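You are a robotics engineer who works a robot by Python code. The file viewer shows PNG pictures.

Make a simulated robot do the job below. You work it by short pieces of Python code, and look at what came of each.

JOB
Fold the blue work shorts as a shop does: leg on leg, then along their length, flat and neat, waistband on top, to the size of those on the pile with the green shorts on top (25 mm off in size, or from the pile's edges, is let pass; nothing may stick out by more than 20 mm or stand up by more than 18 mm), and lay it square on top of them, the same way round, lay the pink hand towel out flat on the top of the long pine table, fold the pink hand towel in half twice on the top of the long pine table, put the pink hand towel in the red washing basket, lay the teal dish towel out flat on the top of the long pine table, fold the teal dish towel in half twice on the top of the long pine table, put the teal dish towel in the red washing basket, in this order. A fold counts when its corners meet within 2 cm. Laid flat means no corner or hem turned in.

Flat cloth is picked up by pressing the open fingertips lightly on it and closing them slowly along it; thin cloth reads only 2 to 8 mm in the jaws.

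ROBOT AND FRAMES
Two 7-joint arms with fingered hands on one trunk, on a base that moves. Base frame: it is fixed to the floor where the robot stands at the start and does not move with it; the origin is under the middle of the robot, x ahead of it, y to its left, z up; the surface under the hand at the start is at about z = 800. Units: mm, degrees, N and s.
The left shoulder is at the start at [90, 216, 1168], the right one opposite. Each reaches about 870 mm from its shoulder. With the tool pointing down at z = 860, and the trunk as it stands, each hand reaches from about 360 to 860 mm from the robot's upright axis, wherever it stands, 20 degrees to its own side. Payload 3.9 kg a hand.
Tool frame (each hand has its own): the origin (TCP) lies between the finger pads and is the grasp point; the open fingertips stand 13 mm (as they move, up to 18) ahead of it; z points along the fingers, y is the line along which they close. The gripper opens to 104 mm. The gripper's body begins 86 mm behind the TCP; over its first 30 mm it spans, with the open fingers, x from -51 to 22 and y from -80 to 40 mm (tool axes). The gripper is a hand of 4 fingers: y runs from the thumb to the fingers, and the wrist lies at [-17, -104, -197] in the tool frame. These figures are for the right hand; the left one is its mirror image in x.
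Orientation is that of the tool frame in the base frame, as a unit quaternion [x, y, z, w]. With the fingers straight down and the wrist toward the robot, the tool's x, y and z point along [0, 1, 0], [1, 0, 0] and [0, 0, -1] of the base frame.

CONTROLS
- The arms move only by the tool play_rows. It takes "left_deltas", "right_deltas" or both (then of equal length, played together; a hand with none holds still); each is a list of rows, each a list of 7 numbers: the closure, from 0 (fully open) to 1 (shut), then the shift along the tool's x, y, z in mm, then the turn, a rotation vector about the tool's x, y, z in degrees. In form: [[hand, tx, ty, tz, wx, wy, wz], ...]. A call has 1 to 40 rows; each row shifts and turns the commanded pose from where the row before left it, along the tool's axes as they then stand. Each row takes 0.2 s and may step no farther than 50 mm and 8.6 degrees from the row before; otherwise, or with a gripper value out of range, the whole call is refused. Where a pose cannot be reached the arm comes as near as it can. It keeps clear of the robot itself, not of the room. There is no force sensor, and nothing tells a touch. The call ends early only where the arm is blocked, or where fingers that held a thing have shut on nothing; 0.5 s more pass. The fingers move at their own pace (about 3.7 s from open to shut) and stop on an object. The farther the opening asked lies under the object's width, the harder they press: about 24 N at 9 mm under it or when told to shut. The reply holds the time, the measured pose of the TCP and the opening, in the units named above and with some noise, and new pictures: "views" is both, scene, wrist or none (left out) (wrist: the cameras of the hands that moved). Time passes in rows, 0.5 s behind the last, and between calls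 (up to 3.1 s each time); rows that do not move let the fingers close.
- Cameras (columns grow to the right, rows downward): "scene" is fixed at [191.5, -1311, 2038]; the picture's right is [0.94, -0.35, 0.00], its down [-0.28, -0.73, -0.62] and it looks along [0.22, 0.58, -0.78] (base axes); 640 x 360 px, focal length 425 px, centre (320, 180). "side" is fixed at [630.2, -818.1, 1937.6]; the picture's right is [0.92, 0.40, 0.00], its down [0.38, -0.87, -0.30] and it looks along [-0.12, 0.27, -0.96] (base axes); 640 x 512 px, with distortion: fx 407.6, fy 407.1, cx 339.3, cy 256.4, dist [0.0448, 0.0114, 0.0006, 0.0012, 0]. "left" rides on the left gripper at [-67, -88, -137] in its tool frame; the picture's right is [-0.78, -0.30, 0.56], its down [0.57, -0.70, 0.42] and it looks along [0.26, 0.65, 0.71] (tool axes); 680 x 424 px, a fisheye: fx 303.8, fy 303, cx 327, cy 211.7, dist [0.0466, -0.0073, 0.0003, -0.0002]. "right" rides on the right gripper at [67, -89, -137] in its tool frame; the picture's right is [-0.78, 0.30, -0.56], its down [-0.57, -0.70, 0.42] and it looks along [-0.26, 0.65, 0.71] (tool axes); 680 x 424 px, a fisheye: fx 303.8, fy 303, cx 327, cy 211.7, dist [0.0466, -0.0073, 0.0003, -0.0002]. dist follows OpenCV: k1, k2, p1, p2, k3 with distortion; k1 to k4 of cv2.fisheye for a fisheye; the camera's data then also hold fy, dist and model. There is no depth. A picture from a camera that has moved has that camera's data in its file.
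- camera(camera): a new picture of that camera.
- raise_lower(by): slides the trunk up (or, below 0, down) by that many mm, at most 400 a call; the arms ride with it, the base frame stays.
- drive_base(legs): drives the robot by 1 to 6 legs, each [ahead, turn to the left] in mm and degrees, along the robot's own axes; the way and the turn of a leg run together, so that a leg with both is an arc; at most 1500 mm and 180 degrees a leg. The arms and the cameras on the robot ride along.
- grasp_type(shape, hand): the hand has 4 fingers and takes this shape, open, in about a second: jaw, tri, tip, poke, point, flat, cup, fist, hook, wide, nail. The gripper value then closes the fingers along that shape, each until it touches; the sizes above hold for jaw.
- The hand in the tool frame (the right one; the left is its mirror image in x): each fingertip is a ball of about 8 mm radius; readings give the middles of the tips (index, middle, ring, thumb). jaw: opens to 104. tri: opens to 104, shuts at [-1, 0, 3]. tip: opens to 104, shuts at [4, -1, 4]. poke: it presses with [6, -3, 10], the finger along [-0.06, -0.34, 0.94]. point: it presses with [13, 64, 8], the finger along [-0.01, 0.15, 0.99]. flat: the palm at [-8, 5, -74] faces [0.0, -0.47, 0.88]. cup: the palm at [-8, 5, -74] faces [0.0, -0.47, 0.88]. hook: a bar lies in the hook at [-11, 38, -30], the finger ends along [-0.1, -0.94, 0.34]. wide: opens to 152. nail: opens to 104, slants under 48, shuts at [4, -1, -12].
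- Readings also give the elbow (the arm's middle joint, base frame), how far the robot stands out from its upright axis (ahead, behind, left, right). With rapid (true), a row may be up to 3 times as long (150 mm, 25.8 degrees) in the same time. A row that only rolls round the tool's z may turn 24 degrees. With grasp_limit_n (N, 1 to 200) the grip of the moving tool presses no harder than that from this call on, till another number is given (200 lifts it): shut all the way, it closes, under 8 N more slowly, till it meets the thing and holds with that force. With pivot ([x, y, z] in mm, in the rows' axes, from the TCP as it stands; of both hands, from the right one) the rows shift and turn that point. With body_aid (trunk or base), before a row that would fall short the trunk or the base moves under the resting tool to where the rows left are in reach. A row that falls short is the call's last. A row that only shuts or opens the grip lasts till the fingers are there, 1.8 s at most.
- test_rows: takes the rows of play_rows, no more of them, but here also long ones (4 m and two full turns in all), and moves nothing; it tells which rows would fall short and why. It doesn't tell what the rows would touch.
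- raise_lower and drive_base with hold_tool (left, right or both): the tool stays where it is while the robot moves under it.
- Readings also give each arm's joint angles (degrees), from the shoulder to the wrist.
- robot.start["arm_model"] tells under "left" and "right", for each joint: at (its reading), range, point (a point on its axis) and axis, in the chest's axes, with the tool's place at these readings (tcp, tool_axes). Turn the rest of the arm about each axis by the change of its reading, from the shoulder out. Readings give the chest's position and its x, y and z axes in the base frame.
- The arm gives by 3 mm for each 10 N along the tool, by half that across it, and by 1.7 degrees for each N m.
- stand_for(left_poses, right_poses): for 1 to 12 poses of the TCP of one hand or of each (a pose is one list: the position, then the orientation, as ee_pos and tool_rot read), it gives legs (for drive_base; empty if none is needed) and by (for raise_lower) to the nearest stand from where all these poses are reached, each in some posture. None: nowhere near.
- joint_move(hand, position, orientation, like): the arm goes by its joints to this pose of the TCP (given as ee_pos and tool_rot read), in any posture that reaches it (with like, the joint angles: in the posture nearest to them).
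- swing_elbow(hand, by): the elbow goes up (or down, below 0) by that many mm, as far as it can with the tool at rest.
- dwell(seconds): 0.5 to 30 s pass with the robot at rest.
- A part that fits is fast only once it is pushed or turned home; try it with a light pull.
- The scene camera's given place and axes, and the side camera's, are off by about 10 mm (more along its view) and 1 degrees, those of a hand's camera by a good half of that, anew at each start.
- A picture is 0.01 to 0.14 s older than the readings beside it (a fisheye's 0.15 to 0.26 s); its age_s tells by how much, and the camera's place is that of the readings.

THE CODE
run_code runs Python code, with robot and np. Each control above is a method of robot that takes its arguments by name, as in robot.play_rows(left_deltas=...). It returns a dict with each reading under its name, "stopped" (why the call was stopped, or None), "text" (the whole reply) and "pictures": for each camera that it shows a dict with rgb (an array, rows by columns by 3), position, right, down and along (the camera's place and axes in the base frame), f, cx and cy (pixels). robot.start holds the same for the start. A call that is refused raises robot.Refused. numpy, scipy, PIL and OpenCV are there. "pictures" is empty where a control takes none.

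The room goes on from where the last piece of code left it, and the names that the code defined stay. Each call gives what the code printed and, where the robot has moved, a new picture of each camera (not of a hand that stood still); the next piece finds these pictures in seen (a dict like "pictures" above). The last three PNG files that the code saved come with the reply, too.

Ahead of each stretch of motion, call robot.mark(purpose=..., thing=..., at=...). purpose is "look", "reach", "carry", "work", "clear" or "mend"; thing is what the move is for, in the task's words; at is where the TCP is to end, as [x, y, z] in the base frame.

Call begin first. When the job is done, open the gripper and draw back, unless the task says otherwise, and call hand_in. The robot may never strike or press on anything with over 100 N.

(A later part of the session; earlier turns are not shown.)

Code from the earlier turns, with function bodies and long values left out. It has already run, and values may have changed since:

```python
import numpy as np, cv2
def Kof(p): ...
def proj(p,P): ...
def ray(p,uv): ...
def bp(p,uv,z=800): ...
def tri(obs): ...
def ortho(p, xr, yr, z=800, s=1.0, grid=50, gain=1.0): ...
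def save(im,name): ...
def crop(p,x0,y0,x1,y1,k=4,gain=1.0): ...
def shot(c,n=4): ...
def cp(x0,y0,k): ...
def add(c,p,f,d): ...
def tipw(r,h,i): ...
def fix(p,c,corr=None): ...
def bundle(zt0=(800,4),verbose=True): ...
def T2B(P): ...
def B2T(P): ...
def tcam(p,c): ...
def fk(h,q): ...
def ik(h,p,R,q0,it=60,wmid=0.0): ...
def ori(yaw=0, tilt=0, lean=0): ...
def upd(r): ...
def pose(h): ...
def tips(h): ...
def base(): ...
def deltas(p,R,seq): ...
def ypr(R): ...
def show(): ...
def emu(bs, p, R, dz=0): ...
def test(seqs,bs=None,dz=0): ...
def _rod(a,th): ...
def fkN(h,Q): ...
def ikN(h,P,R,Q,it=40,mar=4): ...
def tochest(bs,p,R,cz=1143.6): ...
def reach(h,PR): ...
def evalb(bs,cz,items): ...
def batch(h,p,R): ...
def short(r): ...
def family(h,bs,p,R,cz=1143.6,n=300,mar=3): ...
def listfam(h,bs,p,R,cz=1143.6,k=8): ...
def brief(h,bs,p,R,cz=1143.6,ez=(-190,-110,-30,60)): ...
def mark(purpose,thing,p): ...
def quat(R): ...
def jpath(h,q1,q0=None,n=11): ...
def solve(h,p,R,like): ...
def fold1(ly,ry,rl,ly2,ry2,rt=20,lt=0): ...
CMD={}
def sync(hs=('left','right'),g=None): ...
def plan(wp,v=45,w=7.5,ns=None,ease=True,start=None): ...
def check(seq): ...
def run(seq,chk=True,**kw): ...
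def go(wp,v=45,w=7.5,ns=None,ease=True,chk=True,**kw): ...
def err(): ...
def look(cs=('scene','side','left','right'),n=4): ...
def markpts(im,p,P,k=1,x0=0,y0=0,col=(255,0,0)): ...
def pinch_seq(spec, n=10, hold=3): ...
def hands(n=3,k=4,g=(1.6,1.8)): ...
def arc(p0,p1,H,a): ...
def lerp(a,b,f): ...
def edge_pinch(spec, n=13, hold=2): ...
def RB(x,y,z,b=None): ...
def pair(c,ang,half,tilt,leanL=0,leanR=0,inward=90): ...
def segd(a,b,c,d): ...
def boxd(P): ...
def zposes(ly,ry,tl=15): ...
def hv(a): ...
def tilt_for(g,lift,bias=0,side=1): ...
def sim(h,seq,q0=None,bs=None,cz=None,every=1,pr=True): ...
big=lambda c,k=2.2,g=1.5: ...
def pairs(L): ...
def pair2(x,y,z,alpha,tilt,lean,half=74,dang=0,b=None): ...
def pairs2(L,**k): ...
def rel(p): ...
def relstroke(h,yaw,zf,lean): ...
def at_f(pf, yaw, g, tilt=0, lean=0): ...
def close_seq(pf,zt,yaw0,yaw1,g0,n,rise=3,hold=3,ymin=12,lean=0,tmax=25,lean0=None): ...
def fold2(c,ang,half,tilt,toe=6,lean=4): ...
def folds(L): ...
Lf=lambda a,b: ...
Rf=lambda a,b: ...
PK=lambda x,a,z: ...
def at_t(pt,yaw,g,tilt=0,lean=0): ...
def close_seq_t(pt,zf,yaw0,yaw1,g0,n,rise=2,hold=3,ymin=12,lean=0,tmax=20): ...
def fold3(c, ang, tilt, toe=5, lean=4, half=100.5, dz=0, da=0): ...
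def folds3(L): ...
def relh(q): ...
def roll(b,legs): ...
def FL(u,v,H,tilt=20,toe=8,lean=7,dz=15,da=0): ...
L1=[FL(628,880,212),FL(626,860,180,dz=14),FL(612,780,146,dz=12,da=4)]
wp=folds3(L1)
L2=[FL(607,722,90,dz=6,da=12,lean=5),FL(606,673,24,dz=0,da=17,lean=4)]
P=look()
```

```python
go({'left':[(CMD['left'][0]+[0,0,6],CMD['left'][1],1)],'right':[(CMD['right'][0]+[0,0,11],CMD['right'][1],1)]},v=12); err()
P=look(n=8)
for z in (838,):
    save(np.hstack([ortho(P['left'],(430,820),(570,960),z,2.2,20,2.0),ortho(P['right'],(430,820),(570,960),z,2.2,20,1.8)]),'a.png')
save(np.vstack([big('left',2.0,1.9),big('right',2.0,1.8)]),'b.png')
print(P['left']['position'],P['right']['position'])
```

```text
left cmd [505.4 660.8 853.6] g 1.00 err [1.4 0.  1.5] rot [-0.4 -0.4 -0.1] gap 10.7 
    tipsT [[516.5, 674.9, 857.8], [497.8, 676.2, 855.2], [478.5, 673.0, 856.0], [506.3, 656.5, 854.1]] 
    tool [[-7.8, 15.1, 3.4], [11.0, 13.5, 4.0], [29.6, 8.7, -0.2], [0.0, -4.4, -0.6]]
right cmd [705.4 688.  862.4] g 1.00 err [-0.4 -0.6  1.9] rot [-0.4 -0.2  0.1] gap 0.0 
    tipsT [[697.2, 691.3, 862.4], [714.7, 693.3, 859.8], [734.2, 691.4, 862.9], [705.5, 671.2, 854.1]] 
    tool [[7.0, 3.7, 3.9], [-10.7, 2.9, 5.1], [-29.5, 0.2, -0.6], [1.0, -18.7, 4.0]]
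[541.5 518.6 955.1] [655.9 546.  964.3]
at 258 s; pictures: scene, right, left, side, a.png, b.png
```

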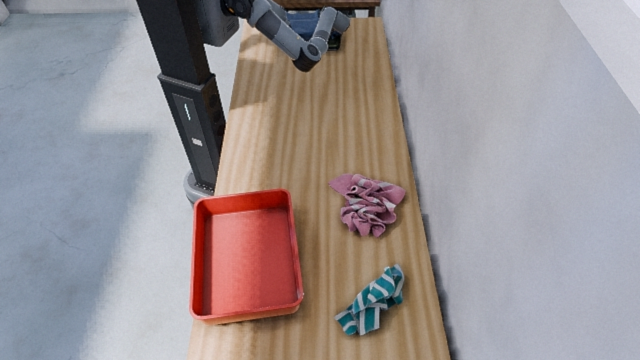

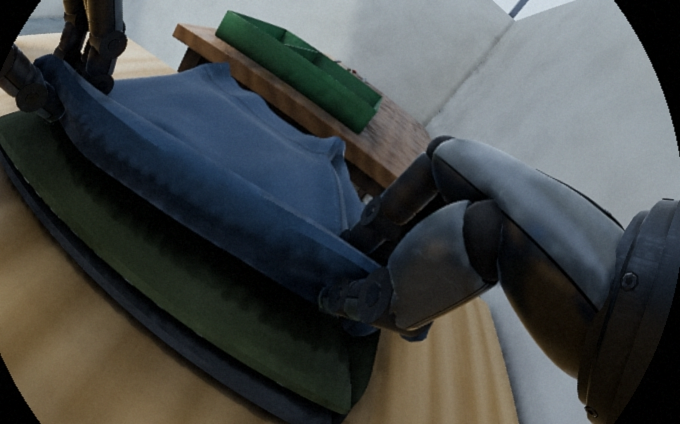

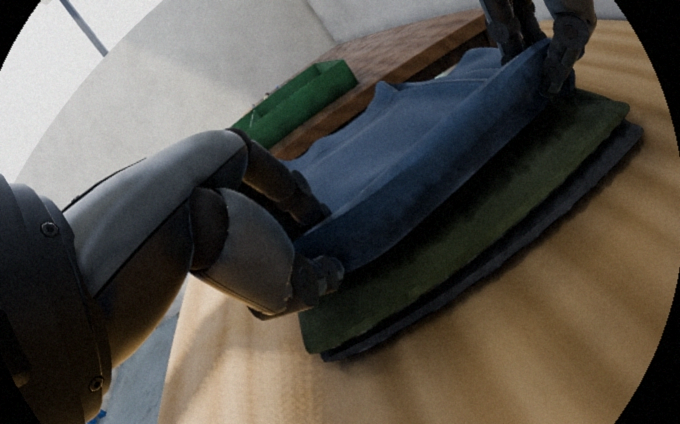

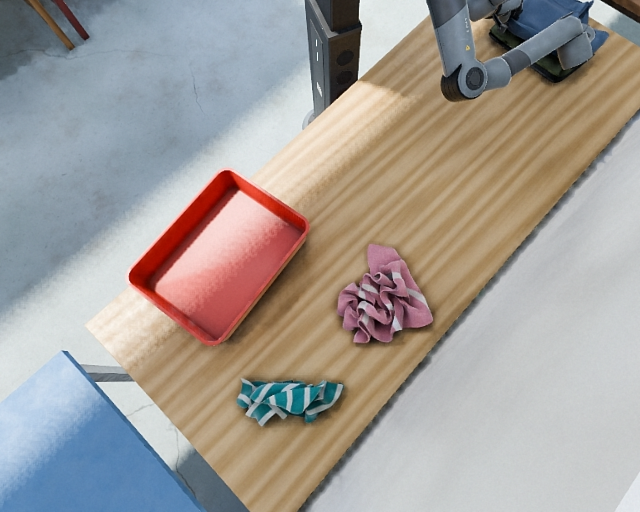

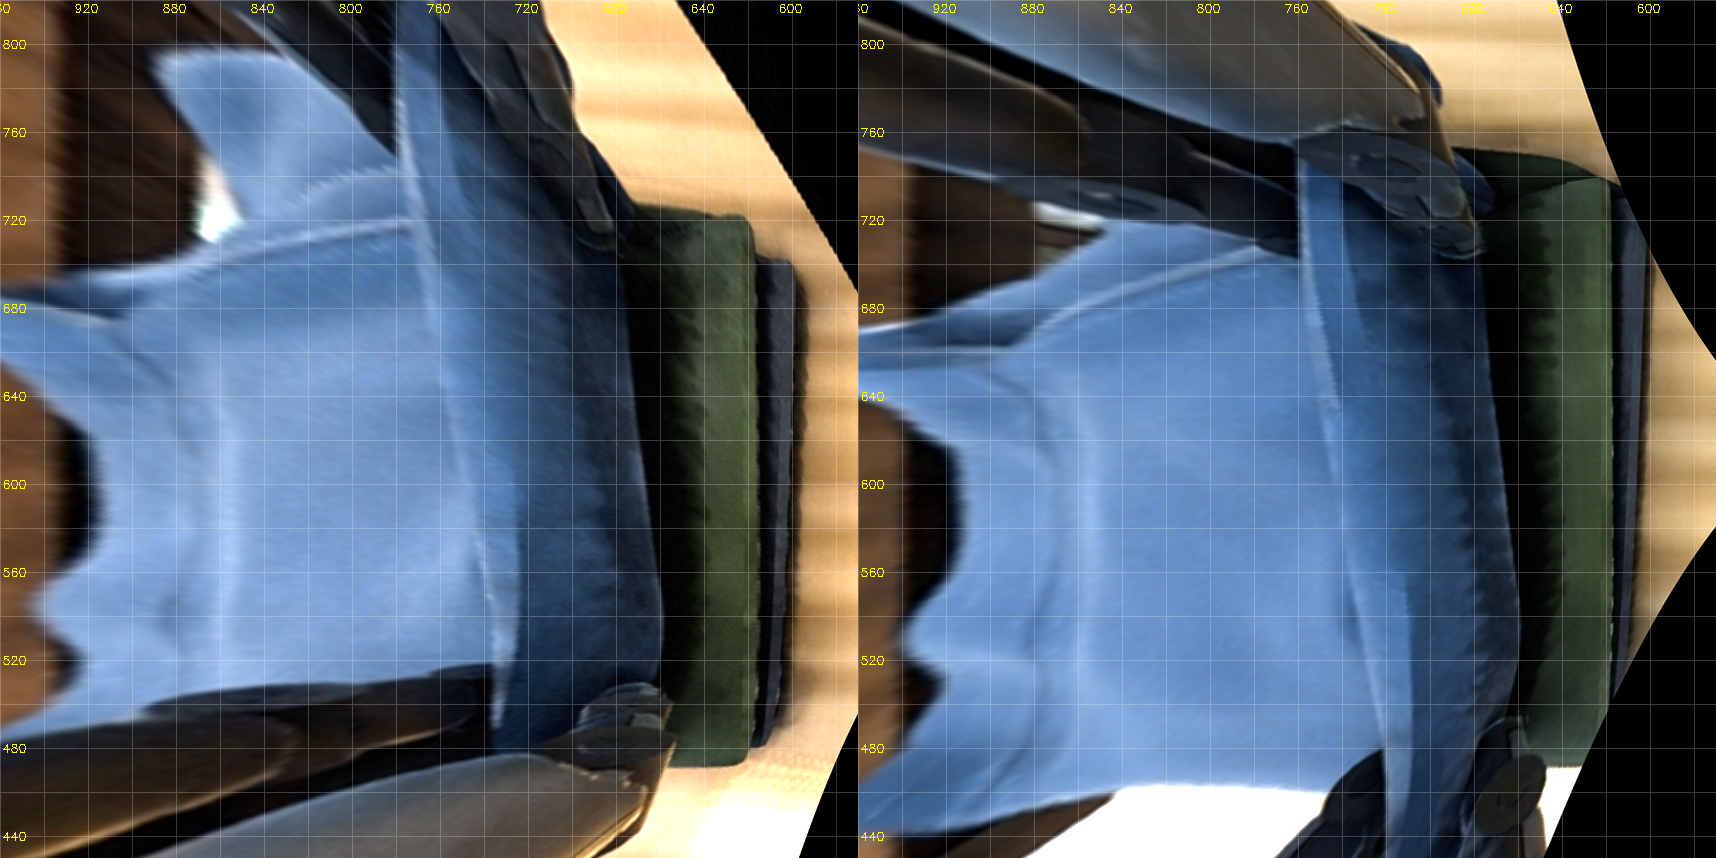

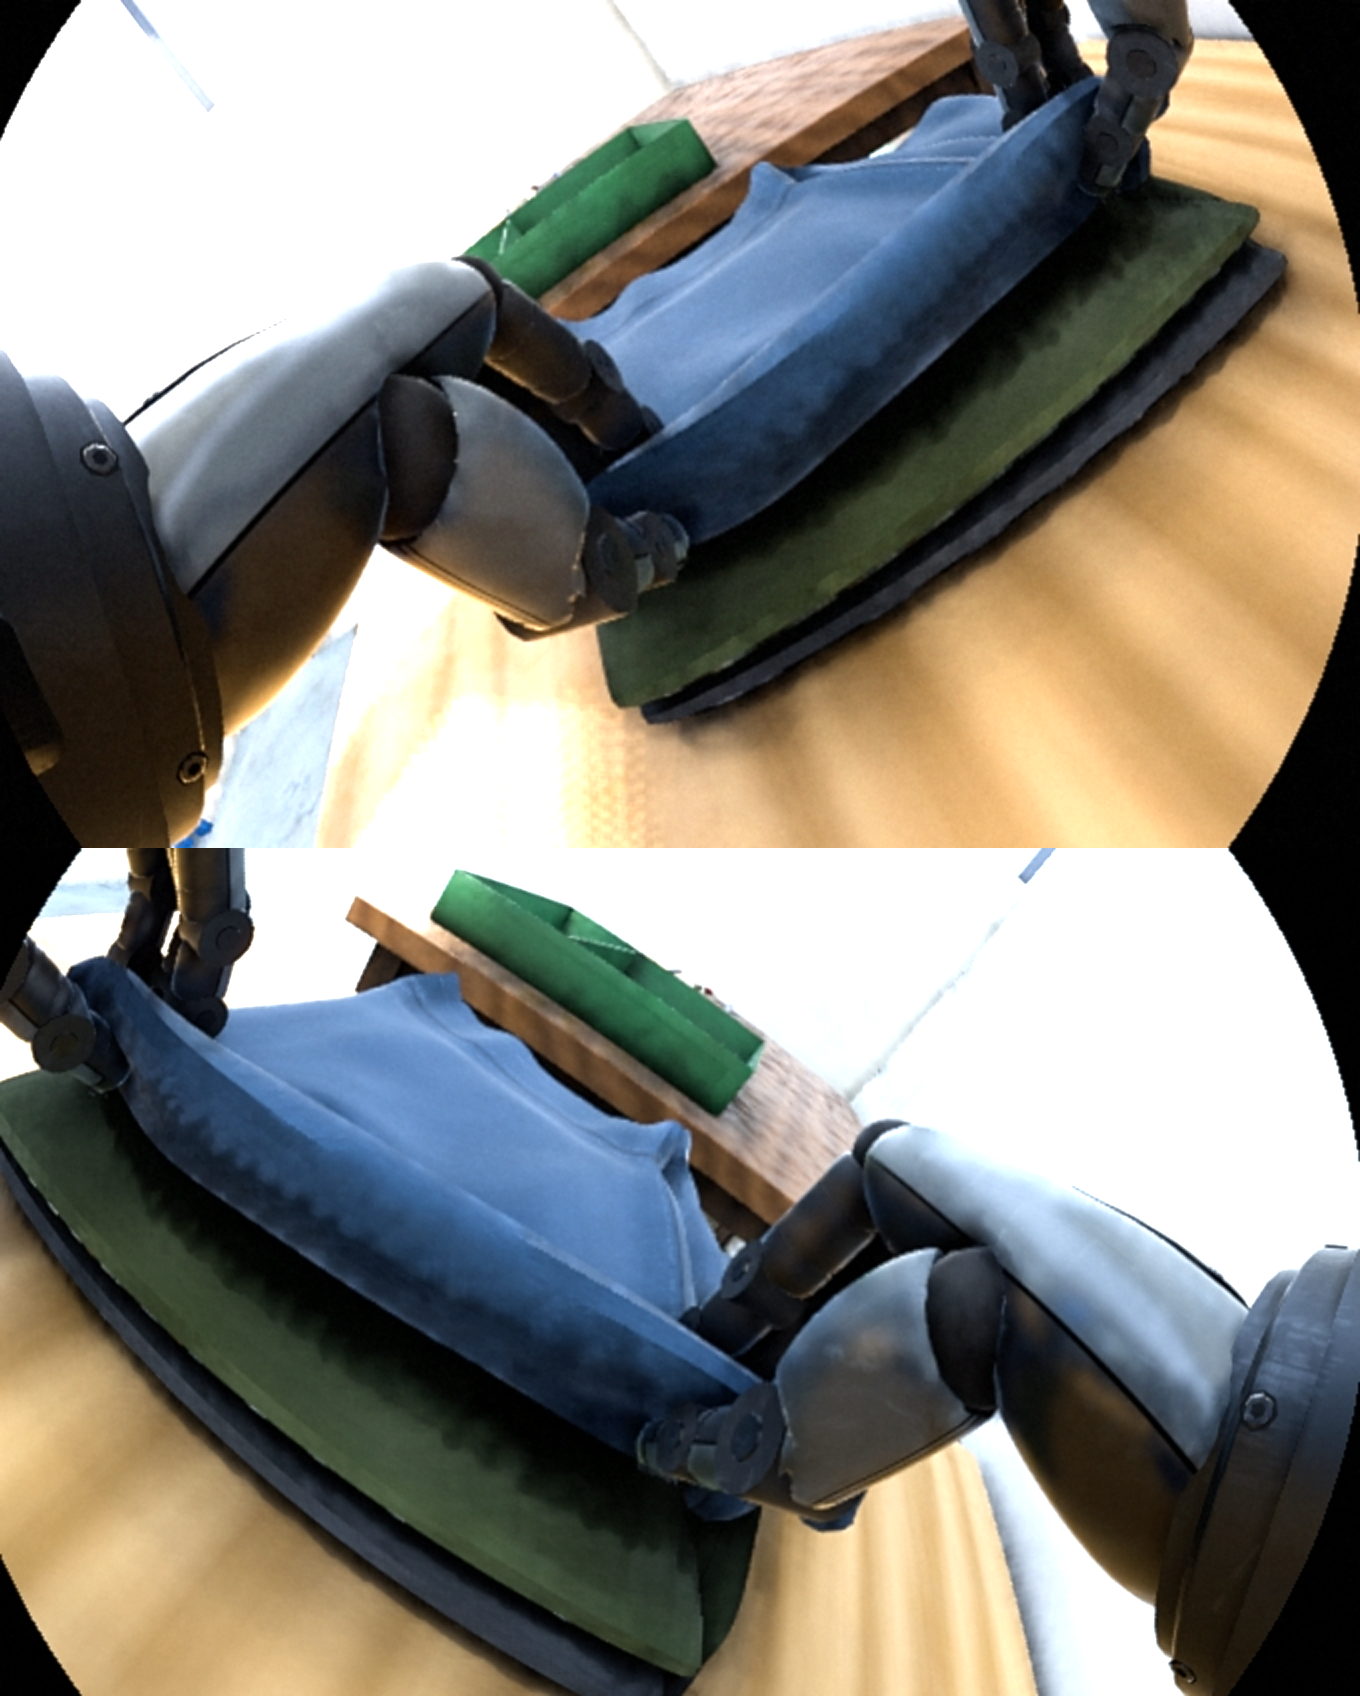

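```python
save(np.hstack([crop(P['left'],270,30,520,180,4,1.9),crop(P['right'],180,45,400,195,4,1.8)]),'a.png')
save(np.hstack([crop(P['side'],540,0,630,70,10,1.6),cv2.resize(crop(P['scene'],275,0,345,50,14,1.7),(980,700))]),'b.png')
```

```text
at 258 s; pictures: a.png, b.png
```

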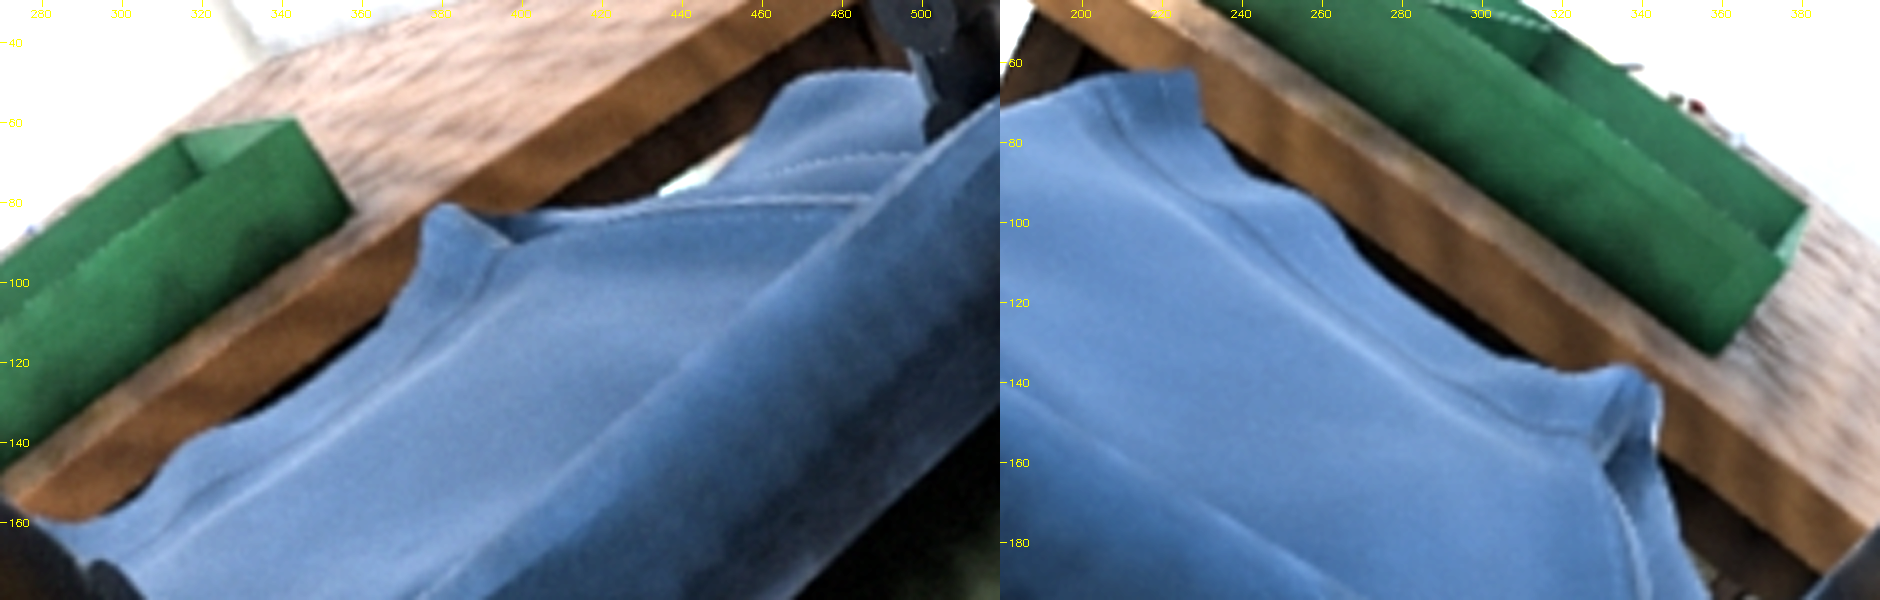

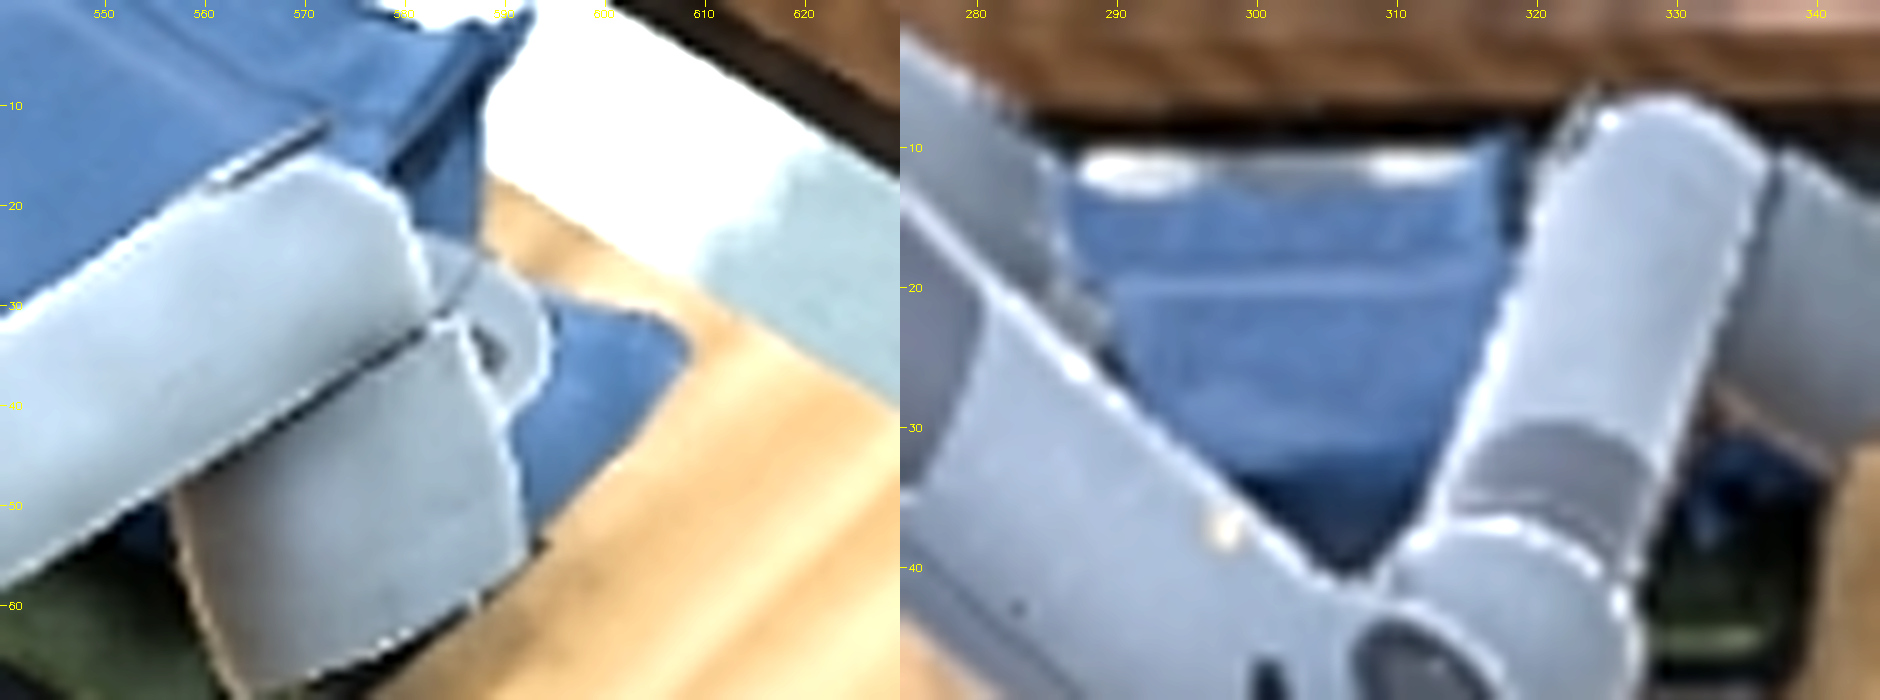

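```python
import inspect
P=look()
show()
save(np.vstack([big('left',1.7,1.4),big('right',1.7,1.6)]),'a.png')
save(np.hstack([crop(P['scene'],240,0,380,80,6,1.2),crop(P['side'],480,0,640,120,4,1.2)]),'b.png')
print(T2B([0,0,0]),T2B([100,0,0]))
```

```text
t 257.5 stopped None base [157.  346.5  65.3] chest z 1227.9
left [506.8 660.8 855.1] ypr [81.9 20.4 -4.4] gap 10.7 q [78.0, -6.0, -92.0, 78.0, -156.0, 101.0, -57.0] elb [ 209.  691. 1150.]
   tips [[-7.8, 15.1, 3.4], [11.0, 13.5, 4.0], [29.6, 8.7, -0.2], [0.0, -4.4, -0.6]]
right [705.  687.5 864.3] ypr [97.8 20.3  3.9] gap 0.0 q [-8.0, 54.0, -2.0, 106.0, 85.0, -40.0, -34.0] elb [ 602.  211. 1057.]
   tips [[7.0, 3.7, 3.9], [-10.7, 2.9, 5.1], [-29.5, 0.2, -0.6], [1.0, -18.7, 4.0]]
[0. 0. 0.] [ 94.3 -33.4   0. ]
at 258 s; pictures: a.png, b.png
```

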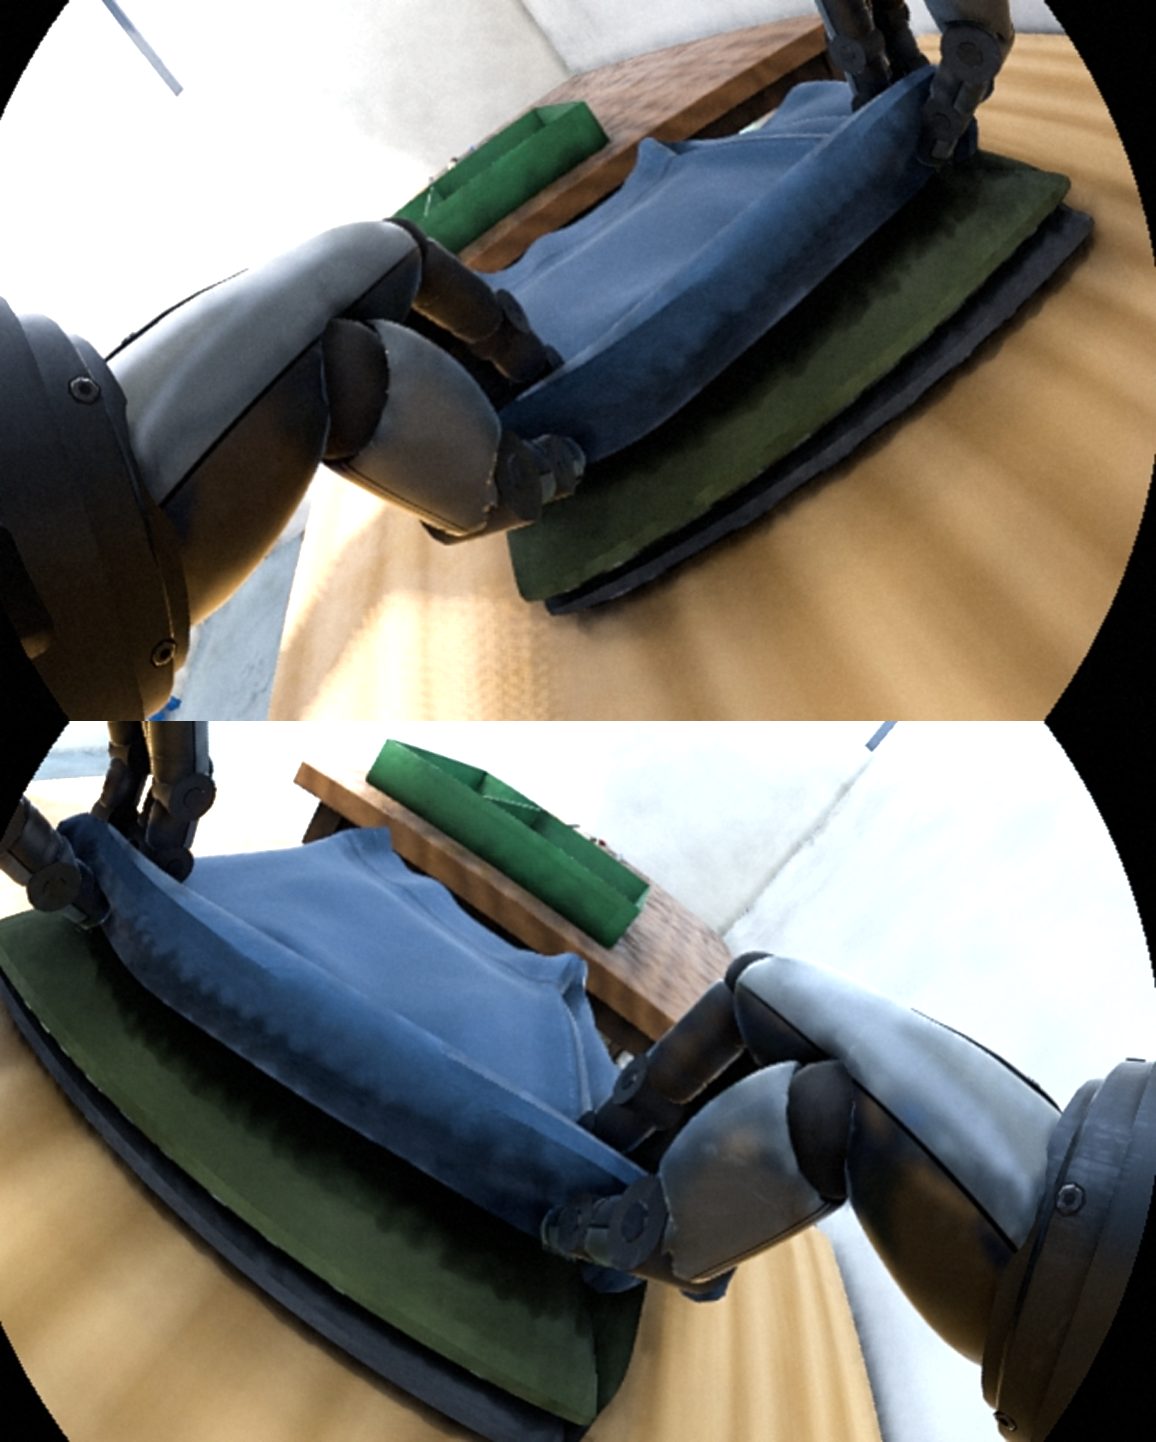

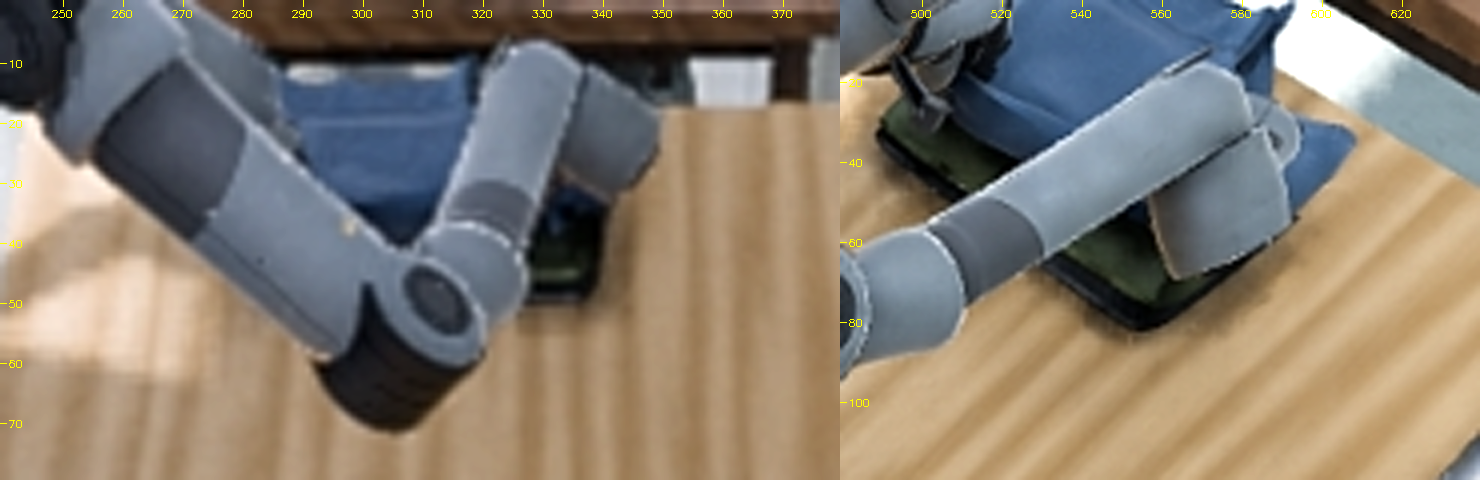

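```python
def T(*a):
    X,r=tri([(P[c],uv) for c,uv in a]); return np.round(X),np.round(r,1)
print('waist outer',T(('left',(380,80.5)),('right',(336,136)),('side',(592,1)),('scene',(317.5,9))))
print('waist outer',T(('left',(380,80.5)),('side',(592,1)),('scene',(317.5,9))))
print('waist outer',T(('left',(380,80.5)),('right',(336,136))))
print('waist outer',T(('right',(336,136)),('side',(592,1))))
print('waist centre',T(('right',(228,62)),('scene',(286,10))))
print('hem',T(('left',(468,48)),('side',(608.5,35))))
print('green front centre',T(('left',(306,350)),('side',(489,32))))
print('green front outer',T(('left',(629,105)),('right',(350,413)),('side',(555,77))))
save(np.hstack([crop(P['left'],250,20,520,200,4,1.5)]),'a.png')
save(np.hstack([crop(P['right'],90,30,400,260,4,1.7)]),'b.png')
```

```text
waist outer (array([658., 902., 864.]), array([1. , 7.9, 6.1, 2. ]))
waist outer (array([661., 906., 862.]), array([2.6, 3.2, 0.9]))
waist outer (array([650., 878., 871.]), array([0.2, 0.2]))
waist outer (array([657., 907., 861.]), array([6.9, 6.9]))
waist centre (array([494., 882., 870.]), array([2., 2.]))
hem (array([775., 855., 844.]), array([6.9, 6.9]))
green front centre (array([477., 617., 840.]), array([4.8, 4.8]))
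green front outer (array([745., 630., 823.]), array([4. , 4.4, 4. ]))
at 258 s; pictures: a.png, b.png
```

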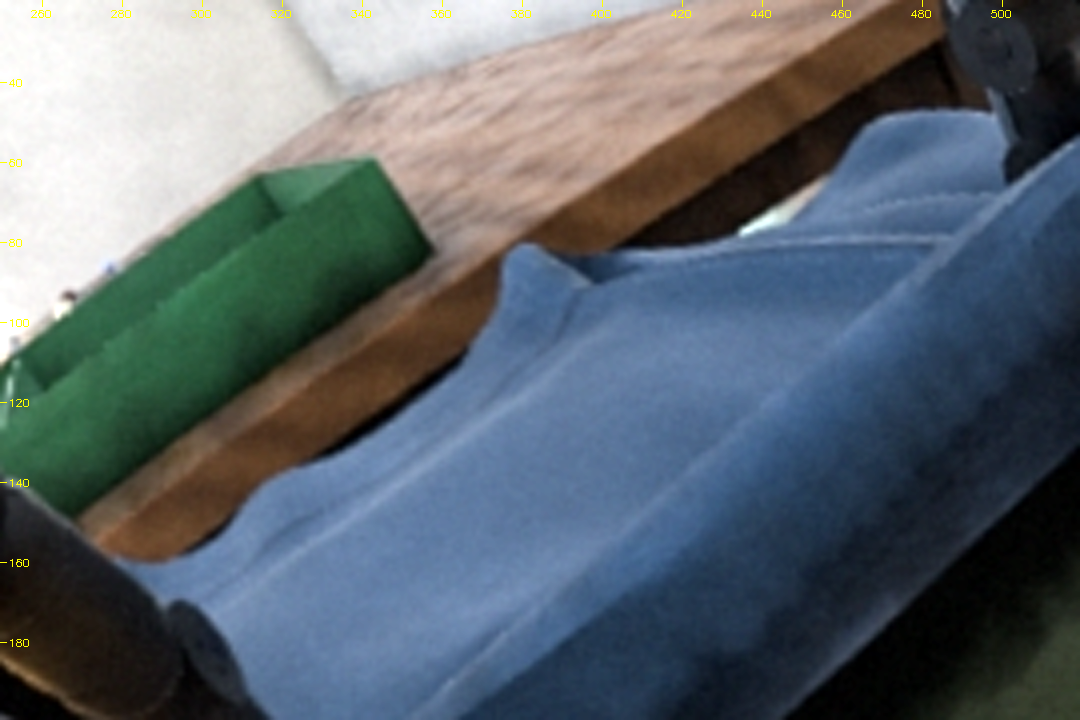

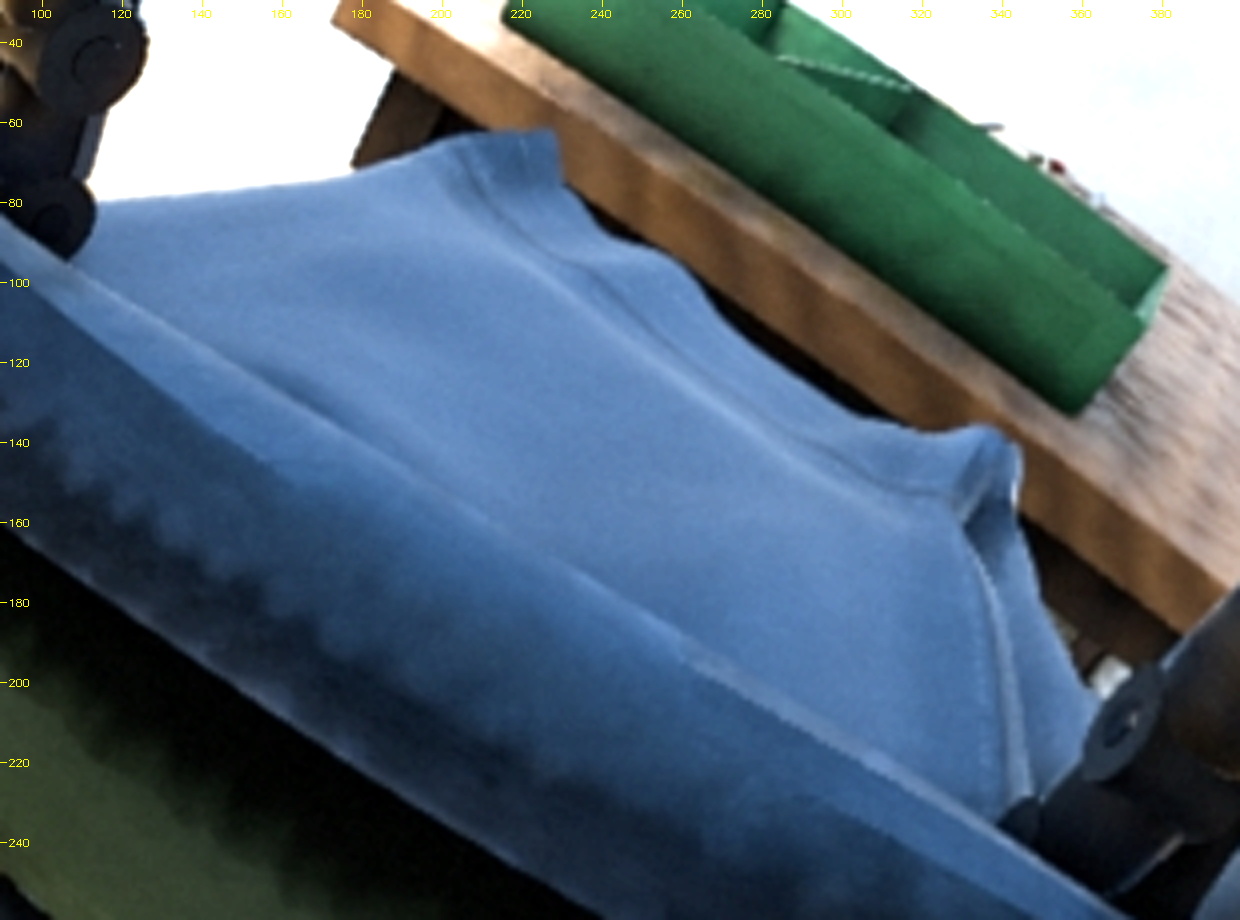

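```python
def fpos(h):
    p,R=pose(h)[:2]; t=np.array(tips(h)); return t
print(pose('left')); print(tips('left')); print(tips('right'))
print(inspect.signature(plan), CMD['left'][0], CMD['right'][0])
```

```text
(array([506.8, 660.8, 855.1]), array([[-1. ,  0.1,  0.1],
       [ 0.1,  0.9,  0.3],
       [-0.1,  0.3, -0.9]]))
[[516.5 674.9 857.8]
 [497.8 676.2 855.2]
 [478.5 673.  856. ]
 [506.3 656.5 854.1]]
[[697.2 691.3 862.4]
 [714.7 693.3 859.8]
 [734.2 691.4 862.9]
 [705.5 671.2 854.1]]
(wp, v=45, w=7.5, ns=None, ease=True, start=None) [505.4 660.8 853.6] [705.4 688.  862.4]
at 258 s; pictures: none, as the robot has not moved
```

```python
pl,Rl,_=CMD['left']; pr_,Rr,_=CMD['right']
wp={'left':[(pl+[0,-15,6],ori(82,17,-4),1), at_f((507,660,872),82,0.7,6,-5), at_f((505,638,867),82,0.58,3,-5), at_f((503,622,862),82,0.55,2,-5)],
    'right':[(pr_+[0,-15,6],ori(98,17,4),1), at_f((706,678,882),98,0.7,6,5), at_f((708,648,871),98,0.58,3,5), at_f((710,624,864),98,0.55,2,5)]}
seq=plan(wp,ns=[3,6,3,3])
print(type(seq),{k:len(v) for k,v in seq.items()})
sim('left',seq['left'],every=2); sim('right',seq['right'],every=2)
print(check(seq))
print(robot.start['arm_model']['left'].keys() if isinstance(robot.start['arm_model']['left'],dict) else robot.start['arm_model']['left'])
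print(robot.start['arm_model'])
```

```text
<class 'dict'> {'left': 17, 'right': 17}
0 [505. 659. 854.] e 0.0 [78, -7, -91, 77, -155, 101, -57] el [ 210.  693. 1149.] wr [ 456.  499. 1003.] box 165.0
2 [505. 649. 858.] e 0.0 [78, -7, -90, 78, -154, 102, -58] el [ 210.  693. 1149.] wr [ 456.  495. 1011.] box 160.0
4 [505. 644. 862.] e 0.0 [78, -5, -89, 79, -153, 101, -59] el [ 206.  698. 1151.] wr [ 456.  497. 1023.] box 159.0
6 [505. 641. 868.] e 0.0 [77, -3, -86, 81, -150, 100, -60] el [ 200.  706. 1153.] wr [ 455.  505. 1038.] box 161.0
8 [504. 638. 873.] e 0.0 [77, -1, -84, 83, -148, 98, -61] el [ 193.  714. 1153.] wr [ 454.  514. 1051.] box 164.0
10 [503. 629. 873.] e 0.0 [76, -1, -83, 83, -147, 98, -62] el [ 190.  715. 1151.] wr [ 453.  513. 1057.] box 163.0
12 [501. 608. 869.] e 0.0 [75, -2, -83, 84, -146, 98, -61] el [ 193.  709. 1145.] wr [ 452.  499. 1058.] box 153.0
14 [499. 595. 866.] e 0.0 [75, -3, -83, 84, -146, 99, -60] el [ 196.  705. 1142.] wr [ 450.  489. 1056.] box 147.0
16 [498. 590. 865.] e 0.0 [74, -4, -83, 84, -146, 99, -60] el [ 197.  703. 1140.] wr [ 450.  485. 1055.] box 144.0
0 [705. 686. 863.] e 0.0 [-8, 55, -1, 106, 86, -41, -34] el [ 601.  213. 1059.] wr [ 755.  527. 1011.] box 447.0
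2 [705. 677. 866.] e 0.0 [-9, 56, -1, 107, 85, -42, -32] el [ 603.  207. 1065.] wr [ 755.  523. 1020.] box 445.0
4 [706. 669. 871.] e 0.0 [-9, 58, -1, 108, 84, -43, -29] el [ 608.  205. 1074.] wr [ 755.  523. 1032.] box 445.0
6 [707. 664. 878.] e 0.0 [-9, 61, -1, 109, 82, -46, -25] el [ 616.  207. 1084.] wr [ 757.  529. 1048.] box 447.0
8 [709. 658. 882.] e 0.0 [-7, 63, -2, 109, 82, -49, -22] el [ 623.  210. 1094.] wr [ 758.  534. 1061.] box 450.0
10 [710. 645. 881.] e 0.0 [-9, 65, -1, 110, 82, -51, -22] el [ 625.  205. 1101.] wr [ 760.  529. 1066.] box 450.0
12 [712. 618. 873.] e 0.0 [-13, 66, 1, 111, 83, -52, -23] el [ 621.  189. 1108.] wr [ 761.  509. 1062.] box 447.0
14 [714. 600. 869.] e 0.0 [-17, 66, 4, 112, 84, -52, -25] el [ 616.  177. 1112.] wr [ 763.  494. 1059.] box 445.0
16 [715. 592. 867.] e 0.0 [-18, 66, 5, 113, 85, -52, -25] el [ 614.  172. 1114.] wr [ 763.  487. 1057.] box 445.0
None
dict_keys(['at', 'range', 'point', 'axis', 'slides', 'tcp', 'tool_axes'])
{'left': {'at': [102.26, 40.77, -63.29, 72.05, -107.42, 87.75, -127.85], 'range': [[-66.0, 170.0], [-23.0, 147.0], [-147.0, 147.0], [2.0, 144.0], [-164.0, 164.0], [-115.0, 115.0], [-172.0, 172.0]], 'point': [[69.8, 153.7, 0.1], [89.9, 215.9, 23.8], [167.6, 244.0, 50.2], [356.4, 281.9, 119.3], [435.9, 213.6, 161.8], [517.0, -7.0, 209.3], [550.0, -6.5, 165.3]], 'axis': [[0.0001, -0.9554, -0.2954], [-0.2125, -0.2886, 0.9336], [-0.8956, -0.3246, -0.3043], [0.3655, -0.147, -0.9191], [-0.5173, 0.7889, -0.3318], [0.6289, 0.6134, 0.4777], [-0.6002, -0.0075, 0.7998]], 'slides': [False, False, False, False, False, False, False], 'tcp': [621.2, -22.1, 12.5], 'tool_axes': [[-0.0042, 1.0, 0.0062], [1.0, 0.0042, -0.0019], [-0.002, 0.0062, -1.0]]}, 'right': {'at': [-12.29, 69.14, 48.17, 131.12, 80.14, -96.17, 22.18],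 'range': [[-66.0, 170.0], [-23.0, 147.0], [-147.0, 147.0], [2.0, 144.0], [-164.0, 164.0], [-115.0, 115.0], [-172.0, 172.0]], 'point': [[69.8, -153.4, 0.1], [65.4, -222.8, 0.6], [54.1, -303.5, -29.2], [50.6, -501.0, -82.2], [136.1, -486.8, -9.5], [310.1, -456.3, 152.6], [343.2, -456.6, 108.7]], 'axis': [[-0.0001, -0.9553, 0.2957], [-0.9771, 0.0629, 0.2032], [-0.1312, -0.9303, -0.3425], [-0.6164, -0.1941, 0.7631], [0.6711, 0.3774, 0.6381], [0.3002, -0.9253, 0.2316], [0.6018, -0.0047, -0.7987]], 'slides': [False, False, False, False, False, False, False], 'tcp': [414.6, -440.6, -44.0], 'tool_axes': [[0.0015, 1.0, -0.0048], [1.0, -0.0015, -0.0001], [-0.0001, -0.0048, -1.0]]}}
at 258 s; pictures: scene, side
```

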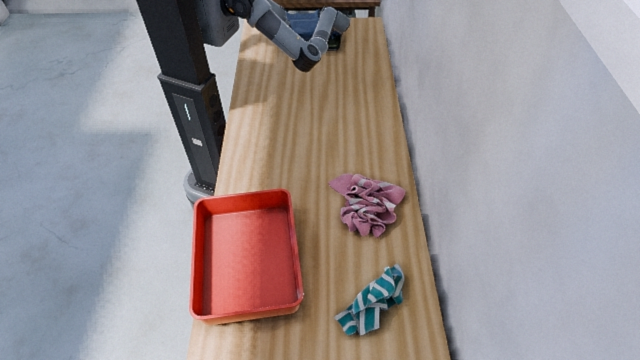

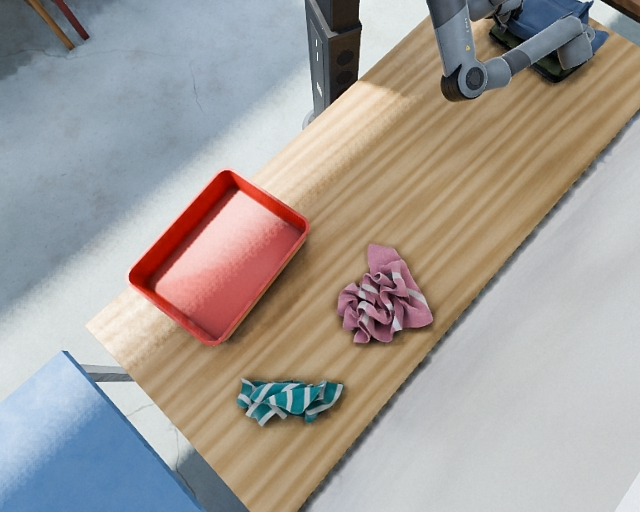

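```python
mark('carry','blue work shorts',wp['left'][-1][0])
r=run(seq)
show(); err()
P=look()
save(np.vstack([big('left',1.7,1.4),big('right',1.7,1.6)]),'a.png')
save(np.hstack([crop(P['scene'],240,0,380,80,6,1.2),crop(P['side'],480,0,640,120,4,1.2)]),'b.png')
```

```text
t 262.0 stopped None base [157.  346.5  65.3] chest z 1228.7
left [497.2 589.1 865.2] ypr [81.8  2.3 -5.1] gap 45.5 q [79.0, -4.0, -87.0, 84.0, -141.0, 96.0, -57.0] elb [ 204.  702. 1162.]
   tips [[-10.2, 30.7, 4.1], [10.9, 31.2, 3.5], [31.5, 30.9, -0.6], [-0.3, -32.5, 3.2]]
right [714.4 590.7 867.9] ypr [98.   2.   4.9] gap 45.2 q [-18.0, 66.0, 5.0, 113.0, 84.0, -52.0, -25.0] elb [ 615.  169. 1113.]
   tips [[9.5, 30.0, 4.1], [-10.8, 31.3, 3.7], [-31.6, 31.5, 0.4], [-0.1, -31.7, 3.1]]
left cmd [498.3 590.3 864.7] g 0.55 err [-1.2 -1.1  0.5] rot [-0.3 -0.1  0.2] gap 45.5 
    tipsT [[511.8, 618.2, 863.3], [491.1, 621.7, 862.0], [470.3, 624.2, 864.2], [493.2, 557.0, 860.7]] 
    tool [[-10.2, 30.7, 4.1], [10.9, 31.2, 3.5], [31.5, 30.9, -0.6], [-0.3, -32.5, 3.2]]
right cmd [714.7 592.3 866.7] g 0.55 err [-0.3 -1.6  1.2] rot [-0.  -0.1  0. ] gap 45.2 
    tipsT [[700.6, 619.1, 865.7], [720.5, 623.2, 864.4], [741.3, 626.2, 865.9], [718.5, 559.4, 863.7]] 
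    tool [[9.5, 30.0, 4.1], [-10.8, 31.3, 3.7], [-31.6, 31.5, 0.4], [-0.1, -31.7, 3.1]]
at 262 s; pictures: scene, right, left, side, a.png, b.png
```

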